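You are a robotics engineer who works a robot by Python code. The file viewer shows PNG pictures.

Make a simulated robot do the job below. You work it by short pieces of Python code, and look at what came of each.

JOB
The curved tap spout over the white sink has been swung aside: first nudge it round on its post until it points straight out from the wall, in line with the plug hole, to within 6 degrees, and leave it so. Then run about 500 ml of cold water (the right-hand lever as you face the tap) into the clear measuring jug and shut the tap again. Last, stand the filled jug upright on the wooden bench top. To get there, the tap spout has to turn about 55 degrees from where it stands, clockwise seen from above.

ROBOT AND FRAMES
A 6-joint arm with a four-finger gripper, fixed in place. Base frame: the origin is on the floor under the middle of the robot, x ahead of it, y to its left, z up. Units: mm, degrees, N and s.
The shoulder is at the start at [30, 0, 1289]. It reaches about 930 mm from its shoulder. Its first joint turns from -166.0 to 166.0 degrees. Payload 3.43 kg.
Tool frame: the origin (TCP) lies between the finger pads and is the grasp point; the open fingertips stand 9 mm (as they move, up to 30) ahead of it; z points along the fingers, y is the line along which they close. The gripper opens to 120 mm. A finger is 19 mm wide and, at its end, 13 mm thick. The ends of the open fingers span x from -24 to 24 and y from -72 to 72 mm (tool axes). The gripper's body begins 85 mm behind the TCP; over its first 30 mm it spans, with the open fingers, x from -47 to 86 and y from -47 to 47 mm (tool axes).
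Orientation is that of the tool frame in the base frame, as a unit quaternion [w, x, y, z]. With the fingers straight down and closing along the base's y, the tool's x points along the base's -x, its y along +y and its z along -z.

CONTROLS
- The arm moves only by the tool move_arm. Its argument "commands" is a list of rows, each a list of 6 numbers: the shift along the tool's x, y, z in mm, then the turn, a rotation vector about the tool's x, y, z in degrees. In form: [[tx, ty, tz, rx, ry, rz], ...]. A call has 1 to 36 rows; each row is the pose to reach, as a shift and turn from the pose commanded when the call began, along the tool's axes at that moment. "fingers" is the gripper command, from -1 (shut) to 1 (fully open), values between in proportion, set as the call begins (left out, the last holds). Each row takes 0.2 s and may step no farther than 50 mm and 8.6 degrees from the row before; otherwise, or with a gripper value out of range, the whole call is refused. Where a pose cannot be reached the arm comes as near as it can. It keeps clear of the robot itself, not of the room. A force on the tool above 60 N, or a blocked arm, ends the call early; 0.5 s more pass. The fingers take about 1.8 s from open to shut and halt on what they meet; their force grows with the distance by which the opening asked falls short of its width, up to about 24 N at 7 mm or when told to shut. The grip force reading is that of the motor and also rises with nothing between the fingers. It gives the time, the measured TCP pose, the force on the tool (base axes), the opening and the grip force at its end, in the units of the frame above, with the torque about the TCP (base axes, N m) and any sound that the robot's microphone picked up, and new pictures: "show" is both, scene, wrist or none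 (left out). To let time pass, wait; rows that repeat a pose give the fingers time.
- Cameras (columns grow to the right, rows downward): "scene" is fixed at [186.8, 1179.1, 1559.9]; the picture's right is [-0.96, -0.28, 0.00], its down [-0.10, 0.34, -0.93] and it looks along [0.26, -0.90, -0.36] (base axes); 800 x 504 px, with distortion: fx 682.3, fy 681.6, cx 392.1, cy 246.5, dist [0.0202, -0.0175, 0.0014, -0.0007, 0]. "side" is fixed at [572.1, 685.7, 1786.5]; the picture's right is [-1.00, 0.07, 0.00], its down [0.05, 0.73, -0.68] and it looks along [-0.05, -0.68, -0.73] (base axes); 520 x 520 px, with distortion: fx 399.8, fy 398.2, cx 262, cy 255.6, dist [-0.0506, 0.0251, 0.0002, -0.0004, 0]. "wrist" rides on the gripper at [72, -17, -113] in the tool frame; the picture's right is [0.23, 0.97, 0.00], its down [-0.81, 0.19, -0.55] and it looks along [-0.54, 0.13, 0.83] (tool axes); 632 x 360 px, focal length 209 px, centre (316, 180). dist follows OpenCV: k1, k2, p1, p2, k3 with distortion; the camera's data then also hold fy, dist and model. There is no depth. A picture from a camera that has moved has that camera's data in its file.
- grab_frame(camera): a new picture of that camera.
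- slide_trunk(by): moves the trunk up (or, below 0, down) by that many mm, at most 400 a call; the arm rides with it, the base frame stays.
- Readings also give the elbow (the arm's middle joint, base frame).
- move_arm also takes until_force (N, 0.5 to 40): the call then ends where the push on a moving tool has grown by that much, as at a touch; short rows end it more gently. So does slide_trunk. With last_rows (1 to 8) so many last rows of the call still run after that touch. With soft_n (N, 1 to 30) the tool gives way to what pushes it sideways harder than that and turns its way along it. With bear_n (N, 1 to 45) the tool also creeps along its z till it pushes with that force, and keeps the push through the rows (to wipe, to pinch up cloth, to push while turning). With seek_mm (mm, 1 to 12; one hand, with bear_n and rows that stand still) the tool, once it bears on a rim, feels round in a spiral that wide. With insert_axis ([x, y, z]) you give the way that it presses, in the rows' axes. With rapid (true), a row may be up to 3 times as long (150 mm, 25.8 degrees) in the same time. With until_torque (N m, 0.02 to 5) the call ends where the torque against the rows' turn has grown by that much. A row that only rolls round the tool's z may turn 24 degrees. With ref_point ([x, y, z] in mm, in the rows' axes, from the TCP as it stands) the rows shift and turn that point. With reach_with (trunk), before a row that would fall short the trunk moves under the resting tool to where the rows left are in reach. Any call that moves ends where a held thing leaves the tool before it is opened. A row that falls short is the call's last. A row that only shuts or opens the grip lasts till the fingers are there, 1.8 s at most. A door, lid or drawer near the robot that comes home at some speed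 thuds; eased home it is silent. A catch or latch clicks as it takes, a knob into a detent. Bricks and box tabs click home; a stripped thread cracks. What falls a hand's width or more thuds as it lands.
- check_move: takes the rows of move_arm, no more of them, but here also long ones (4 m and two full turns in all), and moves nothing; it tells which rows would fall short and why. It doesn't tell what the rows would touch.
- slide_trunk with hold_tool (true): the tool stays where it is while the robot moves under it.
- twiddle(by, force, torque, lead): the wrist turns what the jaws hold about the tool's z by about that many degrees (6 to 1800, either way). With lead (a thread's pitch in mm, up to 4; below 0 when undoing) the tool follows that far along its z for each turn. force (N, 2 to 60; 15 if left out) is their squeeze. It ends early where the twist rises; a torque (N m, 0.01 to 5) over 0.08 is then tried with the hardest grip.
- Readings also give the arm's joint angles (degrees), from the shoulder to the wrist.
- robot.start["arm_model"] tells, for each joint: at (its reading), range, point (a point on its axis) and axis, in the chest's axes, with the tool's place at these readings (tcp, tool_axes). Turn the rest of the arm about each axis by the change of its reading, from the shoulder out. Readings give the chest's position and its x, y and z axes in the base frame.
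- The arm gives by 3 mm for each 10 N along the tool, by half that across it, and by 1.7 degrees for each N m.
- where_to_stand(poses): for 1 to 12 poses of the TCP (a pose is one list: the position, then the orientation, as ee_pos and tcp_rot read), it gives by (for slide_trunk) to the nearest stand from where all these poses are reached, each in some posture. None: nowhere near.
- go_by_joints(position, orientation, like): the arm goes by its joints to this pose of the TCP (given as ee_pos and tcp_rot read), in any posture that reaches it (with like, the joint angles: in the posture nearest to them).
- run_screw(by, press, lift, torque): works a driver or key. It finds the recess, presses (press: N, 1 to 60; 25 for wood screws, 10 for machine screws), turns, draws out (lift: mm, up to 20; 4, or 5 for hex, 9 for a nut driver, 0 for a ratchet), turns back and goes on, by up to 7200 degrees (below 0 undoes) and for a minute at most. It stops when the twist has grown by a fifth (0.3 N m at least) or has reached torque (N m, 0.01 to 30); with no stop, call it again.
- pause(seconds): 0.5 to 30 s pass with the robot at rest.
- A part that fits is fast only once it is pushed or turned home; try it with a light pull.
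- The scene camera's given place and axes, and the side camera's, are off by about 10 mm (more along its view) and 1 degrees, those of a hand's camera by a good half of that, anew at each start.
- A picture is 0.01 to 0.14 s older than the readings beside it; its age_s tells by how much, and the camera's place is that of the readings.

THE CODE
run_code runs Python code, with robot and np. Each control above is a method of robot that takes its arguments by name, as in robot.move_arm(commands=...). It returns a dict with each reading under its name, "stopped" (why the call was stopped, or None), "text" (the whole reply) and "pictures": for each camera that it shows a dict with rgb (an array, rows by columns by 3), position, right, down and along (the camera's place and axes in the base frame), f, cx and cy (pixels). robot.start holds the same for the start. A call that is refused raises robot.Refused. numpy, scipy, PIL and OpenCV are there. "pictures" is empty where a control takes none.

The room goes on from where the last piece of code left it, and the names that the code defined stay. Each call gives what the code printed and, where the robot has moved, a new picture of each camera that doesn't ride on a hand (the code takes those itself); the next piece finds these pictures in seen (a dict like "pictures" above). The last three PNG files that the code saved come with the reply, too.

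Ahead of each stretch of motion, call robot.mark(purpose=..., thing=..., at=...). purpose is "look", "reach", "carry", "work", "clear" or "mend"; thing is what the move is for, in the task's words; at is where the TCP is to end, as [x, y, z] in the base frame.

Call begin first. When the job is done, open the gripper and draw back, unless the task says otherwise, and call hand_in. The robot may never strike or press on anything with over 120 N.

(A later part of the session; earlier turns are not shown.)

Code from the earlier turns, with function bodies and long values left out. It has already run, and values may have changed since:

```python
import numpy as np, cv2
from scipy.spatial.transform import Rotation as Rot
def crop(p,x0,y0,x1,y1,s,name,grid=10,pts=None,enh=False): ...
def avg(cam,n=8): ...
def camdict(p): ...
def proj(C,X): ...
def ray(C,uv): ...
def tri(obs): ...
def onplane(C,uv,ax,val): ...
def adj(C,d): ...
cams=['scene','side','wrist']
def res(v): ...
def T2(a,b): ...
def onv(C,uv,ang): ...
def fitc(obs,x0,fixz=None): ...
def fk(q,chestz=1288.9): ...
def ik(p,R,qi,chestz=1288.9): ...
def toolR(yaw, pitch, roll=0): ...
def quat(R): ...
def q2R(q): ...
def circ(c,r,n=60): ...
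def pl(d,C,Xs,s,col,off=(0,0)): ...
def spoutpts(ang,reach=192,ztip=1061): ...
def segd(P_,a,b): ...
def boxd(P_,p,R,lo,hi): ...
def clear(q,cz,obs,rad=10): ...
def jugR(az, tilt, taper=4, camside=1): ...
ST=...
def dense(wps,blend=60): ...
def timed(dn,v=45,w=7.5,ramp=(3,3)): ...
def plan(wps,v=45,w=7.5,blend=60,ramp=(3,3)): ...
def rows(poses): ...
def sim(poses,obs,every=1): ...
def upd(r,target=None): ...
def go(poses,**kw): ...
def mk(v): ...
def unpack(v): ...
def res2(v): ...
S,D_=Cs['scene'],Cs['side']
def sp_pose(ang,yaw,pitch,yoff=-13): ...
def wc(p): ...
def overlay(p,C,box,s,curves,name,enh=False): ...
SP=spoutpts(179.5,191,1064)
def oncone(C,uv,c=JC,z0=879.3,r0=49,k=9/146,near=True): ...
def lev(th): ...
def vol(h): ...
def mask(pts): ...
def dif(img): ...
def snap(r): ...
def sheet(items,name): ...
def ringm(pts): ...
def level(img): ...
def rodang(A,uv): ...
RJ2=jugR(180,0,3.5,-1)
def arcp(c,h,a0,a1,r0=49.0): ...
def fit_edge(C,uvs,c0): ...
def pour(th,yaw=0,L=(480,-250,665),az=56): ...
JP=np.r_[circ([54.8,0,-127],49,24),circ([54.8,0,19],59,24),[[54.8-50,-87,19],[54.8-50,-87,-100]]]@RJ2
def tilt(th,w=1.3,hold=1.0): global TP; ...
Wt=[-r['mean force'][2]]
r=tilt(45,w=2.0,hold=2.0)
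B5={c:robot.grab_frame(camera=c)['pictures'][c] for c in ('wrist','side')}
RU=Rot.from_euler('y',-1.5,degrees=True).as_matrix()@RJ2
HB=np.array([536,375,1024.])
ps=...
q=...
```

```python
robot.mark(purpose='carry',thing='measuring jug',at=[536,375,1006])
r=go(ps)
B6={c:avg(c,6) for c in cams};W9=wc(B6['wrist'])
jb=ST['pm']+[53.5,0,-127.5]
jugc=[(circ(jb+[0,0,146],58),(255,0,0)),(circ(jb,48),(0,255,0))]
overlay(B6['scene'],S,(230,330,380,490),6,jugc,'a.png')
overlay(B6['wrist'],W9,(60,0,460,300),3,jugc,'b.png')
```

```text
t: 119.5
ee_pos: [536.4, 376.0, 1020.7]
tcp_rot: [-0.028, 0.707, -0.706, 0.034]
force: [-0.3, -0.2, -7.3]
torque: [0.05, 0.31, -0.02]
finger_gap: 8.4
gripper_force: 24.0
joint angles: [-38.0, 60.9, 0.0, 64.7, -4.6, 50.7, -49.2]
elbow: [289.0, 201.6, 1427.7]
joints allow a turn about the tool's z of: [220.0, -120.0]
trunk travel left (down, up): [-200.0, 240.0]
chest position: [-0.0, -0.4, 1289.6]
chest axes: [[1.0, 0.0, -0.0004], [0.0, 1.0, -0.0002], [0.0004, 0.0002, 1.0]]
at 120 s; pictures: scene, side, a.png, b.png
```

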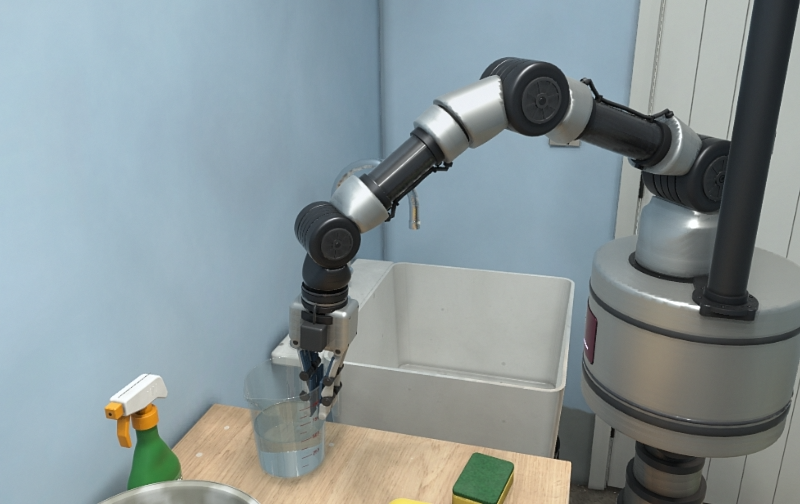

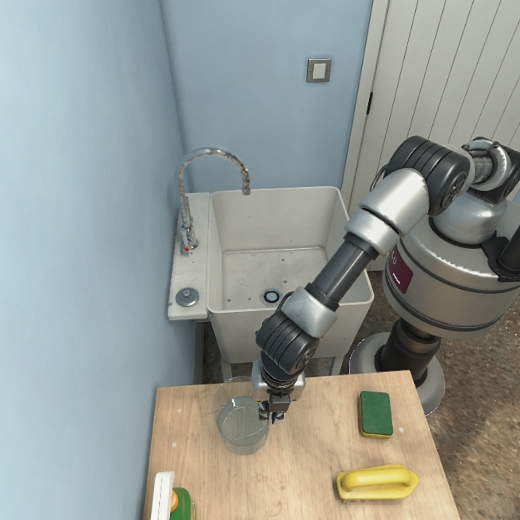

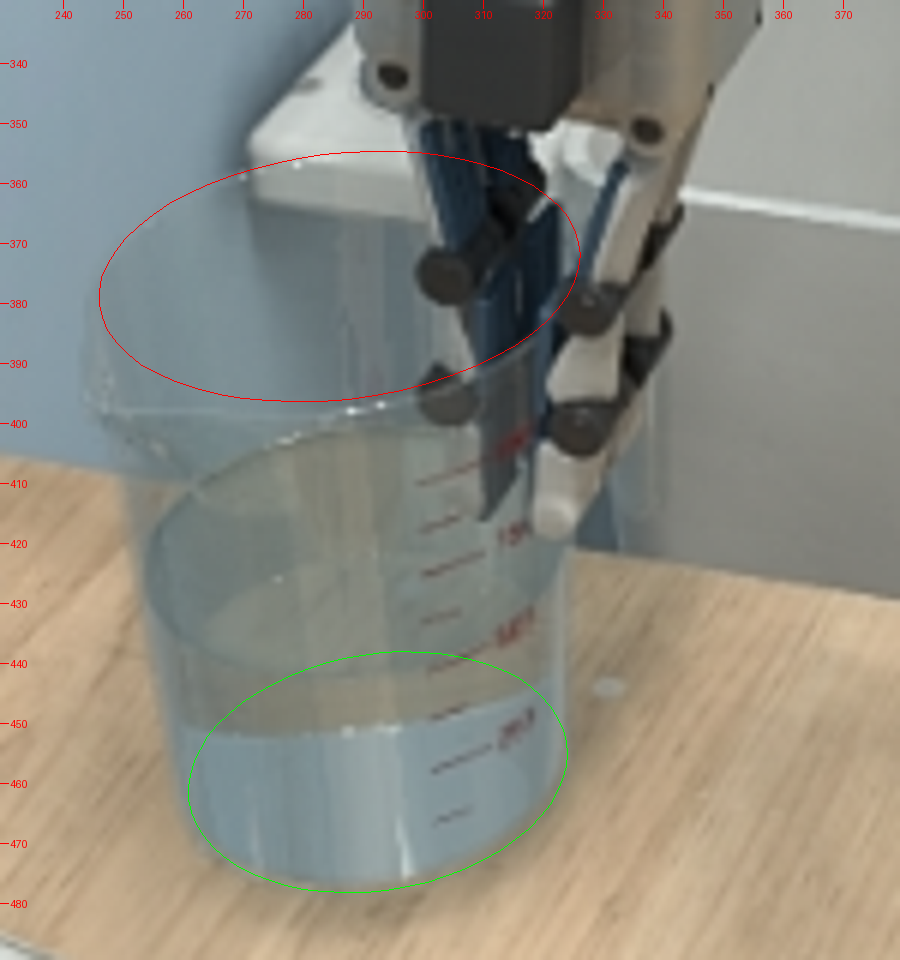

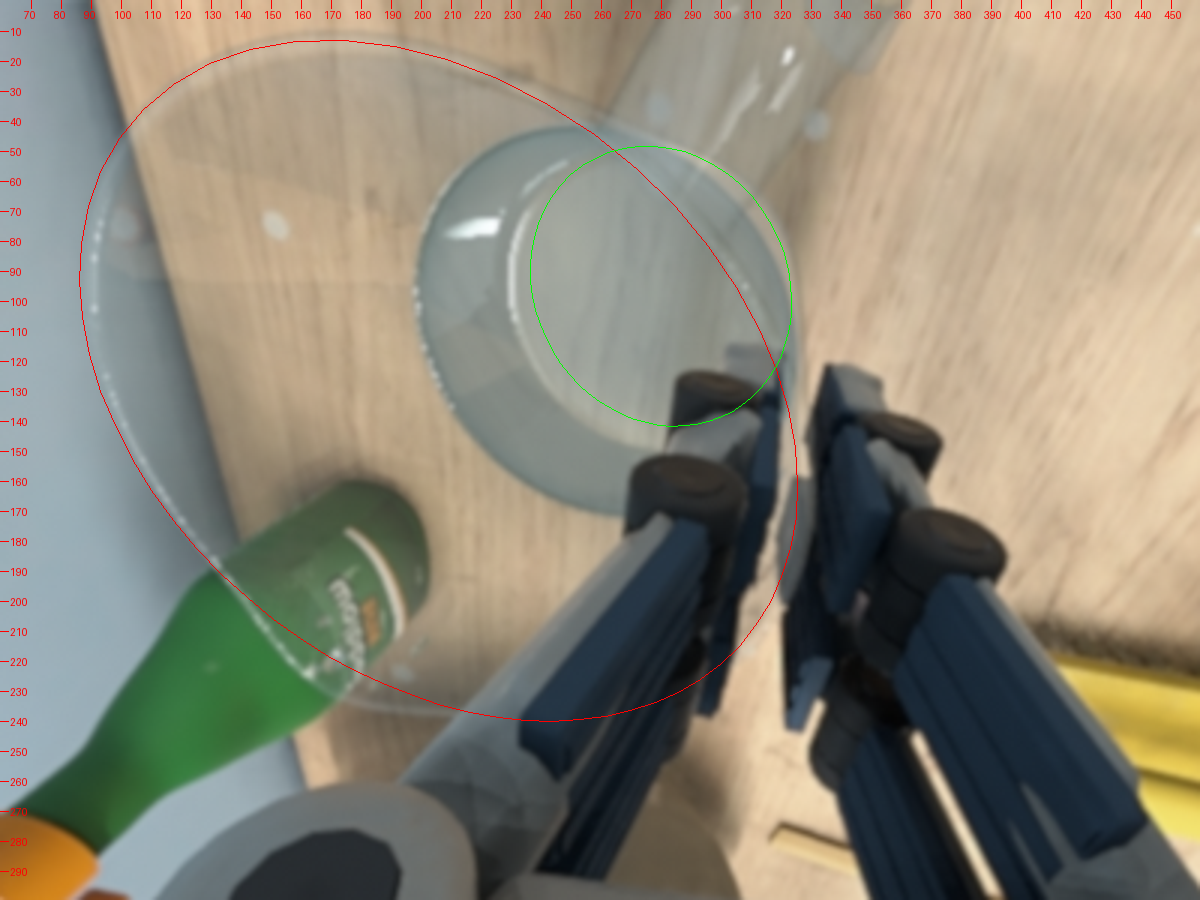

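```python
p=ST['p'].copy()
ps=[(p+[0,0,-dz],RU) for dz in (4,8,11,13.5,16,18,20,22,24)]
r=go(ps,until_force=6)
```

```text
t: 121.5
ee_pos: [534.8, 375.5, 1007.6]
tcp_rot: [0.031, -0.706, 0.706, -0.033]
force: [-0.5, 0.4, -4.8]
torque: [0.09, 0.17, 0.02]
finger_gap: 8.4
gripper_force: 24.1
joint angles: [-38.0, 61.9, 0.0, 65.4, -4.5, 48.8, -49.2]
elbow: [290.8, 202.4, 1422.9]
joints allow a turn about the tool's z of: [220.0, -120.0]
trunk travel left (down, up): [-200.0, 240.0]
chest position: [-0.2, -0.4, 1289.6]
chest axes: [[1.0, 0.0, -0.0002], [0.0, 1.0, -0.0002], [0.0002, 0.0002, 1.0]]
stopped in row 7: the force on the tool changed by as much as was asked; the commanded pose now lies on the row's line, as far along as the tool got
at 121 s; pictures: scene, side
```

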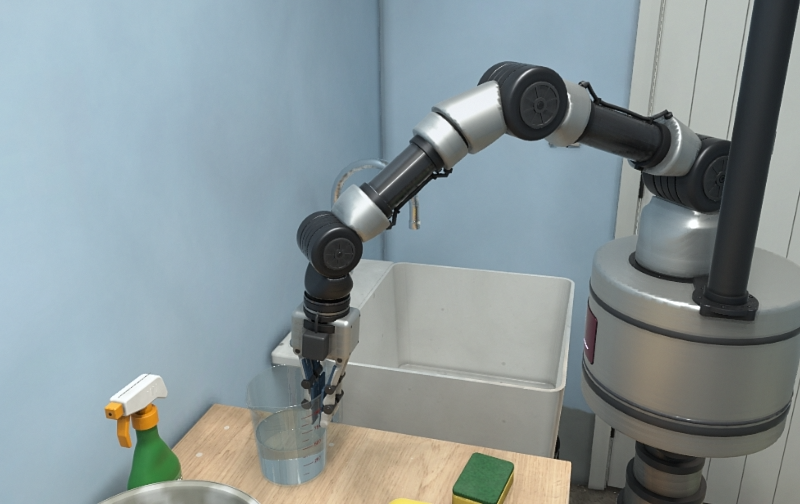

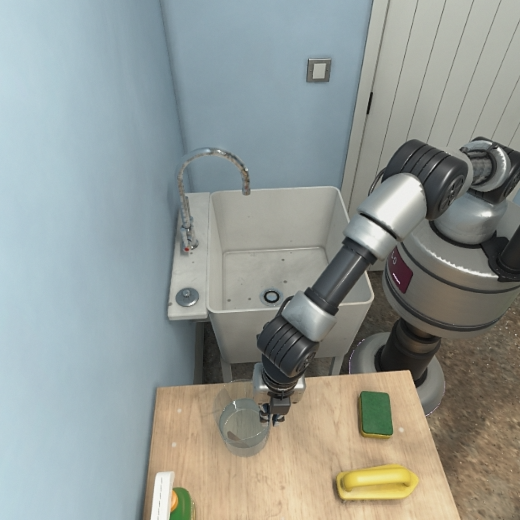

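```python
r=go([(ST['p']+[0,0,-1.3],ST['R'])])
robot.mark(purpose='clear',thing='measuring jug',at=[470,310,1190])
r=go([(ST['p'],ST['R'])],fingers=-0.3)
p,R=ST['p'].copy(),ST['R'].copy()
ps=plan([(p-R[:,2]*85,R,30),([470,310,1190],R)],v=40,ramp=(2.5,3));sim(ps,SP)
print([round(a[2]) for a,_ in ps])
k=[i for i,(a,_) in enumerate(ps) if a[2]>1070][0]+1
r=go(ps[:k]);r=go(ps[k:],fingers=1)
B7={c:avg(c,6) for c in ('scene','side')}
crop(B7['scene'],230,360,360,495,7,'a.png')
overlay(B7['side'],D_,(165,130,295,320),5,[(spoutpts(180,191,1064),(0,255,0))],'b.png')
crop(robot.grab_frame(camera='scene')['pictures']['scene'],310,140,470,380,4,'c.png')
```

```text
t: 121.8
ee_pos: [534.9, 375.6, 1007.6]
tcp_rot: [0.031, -0.706, 0.706, -0.033]
force: [-0.2, -0.4, -2.9]
torque: [0.06, 0.27, -0.03]
finger_gap: 8.4
gripper_force: 23.7
joint angles: [-38.0, 61.9, 0.0, 65.3, -4.5, 48.9, -49.2]
elbow: [293.2, 204.0, 1424.0]
joints allow a turn about the tool's z of: [220.0, -120.0]
trunk travel left (down, up): [-200.0, 240.0]
chest position: [-0.2, -0.4, 1289.7]
chest axes: [[1.0, 0.0, -0.0002], [0.0, 1.0, -0.0001], [0.0002, 0.0001, 1.0]]
t: 123.2
ee_pos: [534.9, 375.7, 1007.7]
tcp_rot: [0.031, -0.706, 0.706, -0.033]
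force: [1.0, 0.4, 0.8]
mean force: [0.01, -0.05, -1.19]
torque: [0.01, -0.02, -0.01]
finger_gap: 41.9
gripper_force: 0.1
joint angles: [-38.0, 62.0, 0.0, 65.2, -4.5, 48.9, -49.2]
elbow: [293.2, 204.0, 1424.0]
joints allow a turn about the tool's z of: [220.0, -120.0]
trunk travel left (down, up): [-200.0, 240.0]
chest position: [-0.3, 0.3, 1289.5]
chest axes: [[1.0, 0.0, 0.0], [0.0, 1.0, 0.0], [0.0, 0.0, 1.0]]
9 rows; ik err 0.0 max dq 5.8 end q [-37.  32.   0.  88.  -4.  56. -51.] {'fore': 537, 'wrist': 548, 'neck': 540, 'body': 528, 'cam': 466}
[1013, 1033, 1067, 1099, 1126, 1152, 1173, 1186, 1190]
t: 124.5
ee_pos: [522.4, 366.1, 1099.1]
tcp_rot: [0.031, -0.706, 0.706, -0.033]
force: [-0.1, -0.5, -0.1]
torque: [0.0, 0.05, 0.01]
finger_gap: 41.9
gripper_force: 0.1
joint angles: [-38.0, 50.8, 0.0, 70.2, -4.1, 55.0, -49.7]
elbow: [265.7, 185.6, 1484.9]
joints allow a turn about the tool's z of: [220.0, -120.0]
trunk travel left (down, up): [-200.0, 240.0]
chest position: [-0.2, 0.4, 1289.4]
chest axes: [[1.0, 0.0, -0.0001], [0.0, 1.0, -0.0001], [0.0001, 0.0001, 1.0]]
t: 125.8
ee_pos: [471.0, 310.1, 1191.0]
tcp_rot: [-0.032, 0.707, -0.706, 0.031]
force: [-0.6, 0.8, 0.0]
torque: [-0.01, -0.02, -0.02]
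finger_gap: 119.2
gripper_force: 0.1
joint angles: [-36.6, 32.0, 0.0, 87.8, -3.7, 56.0, -51.5]
elbow: [205.0, 131.5, 1569.8]
joints allow a turn about the tool's z of: [220.0, -120.0]
trunk travel left (down, up): [-200.0, 240.0]
chest position: [-0.2, 0.4, 1289.4]
chest axes: [[1.0, 0.0, 0.0], [0.0, 1.0, -0.0001], [0.0, 0.0001, 1.0]]
at 126 s; pictures: scene, side, a.png, b.png, c.png
```

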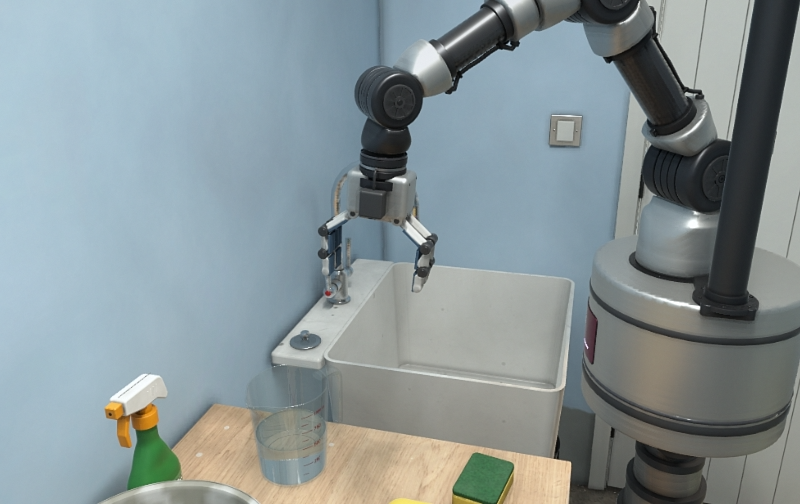

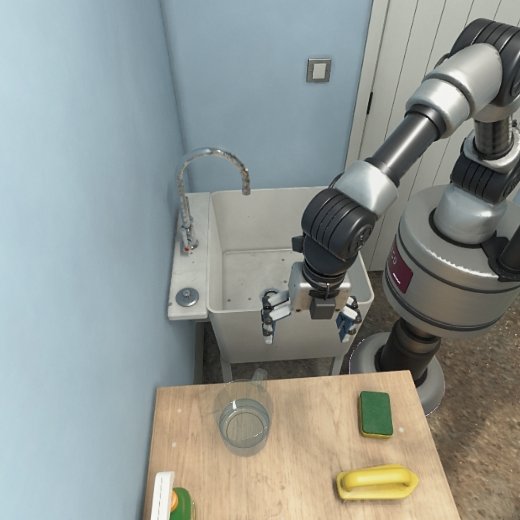

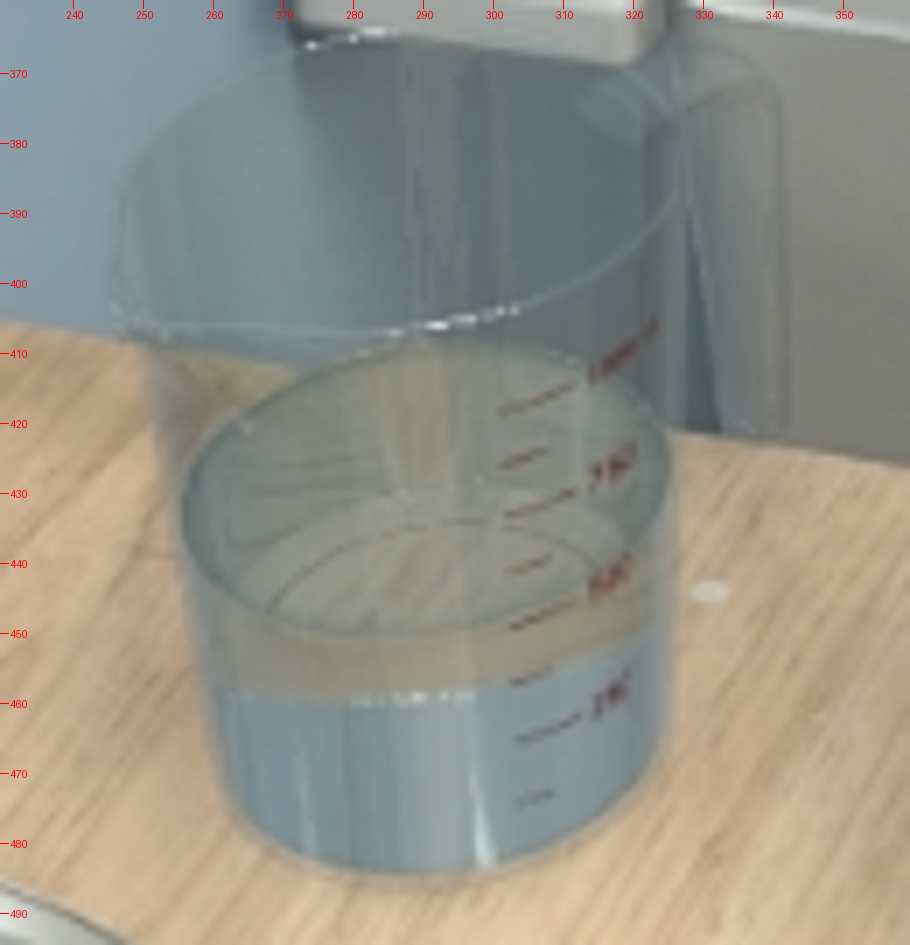

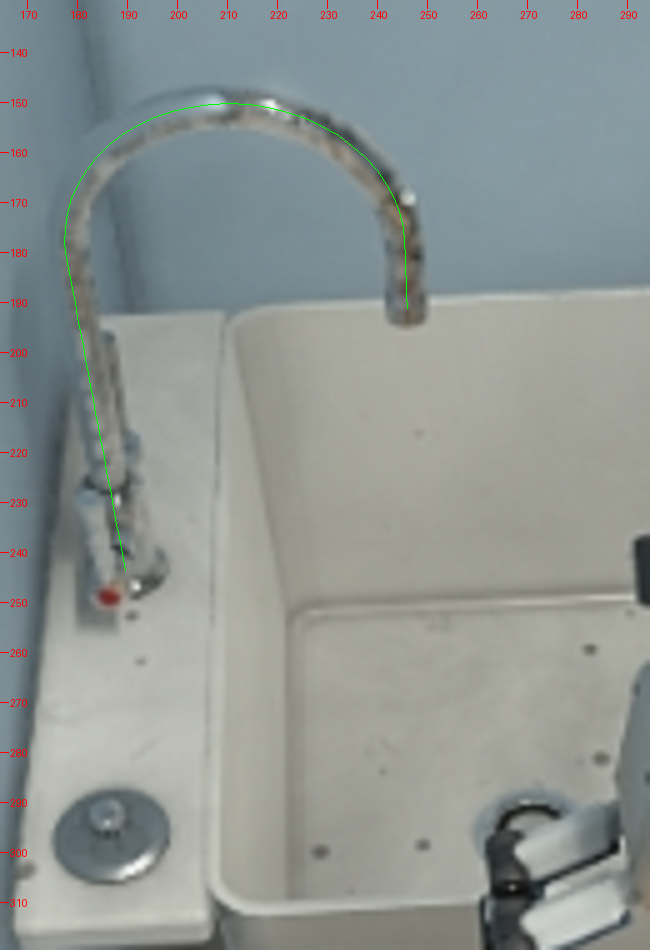

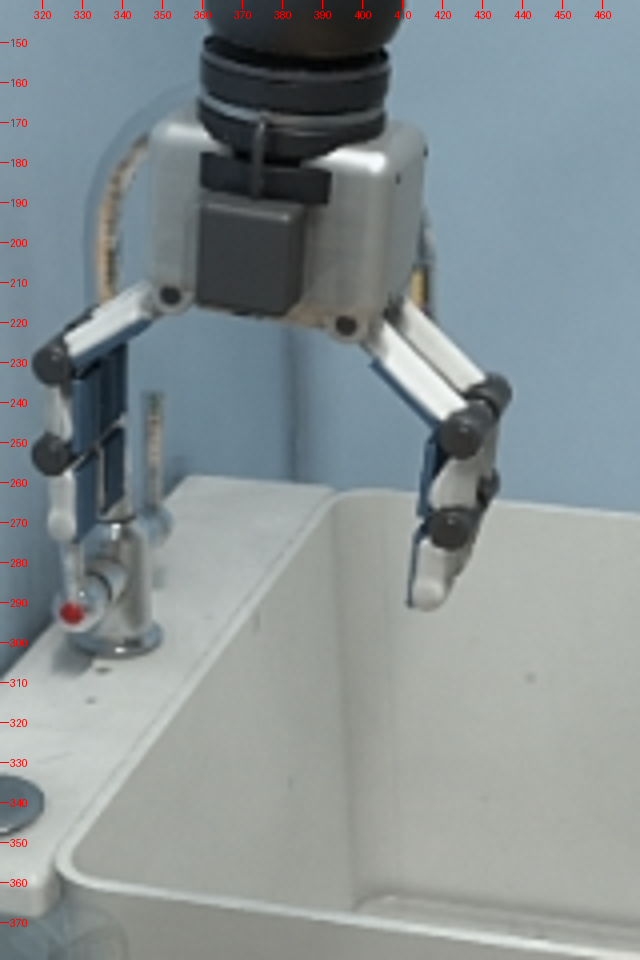

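Request:
hand_in()

```text
Handed in.
```

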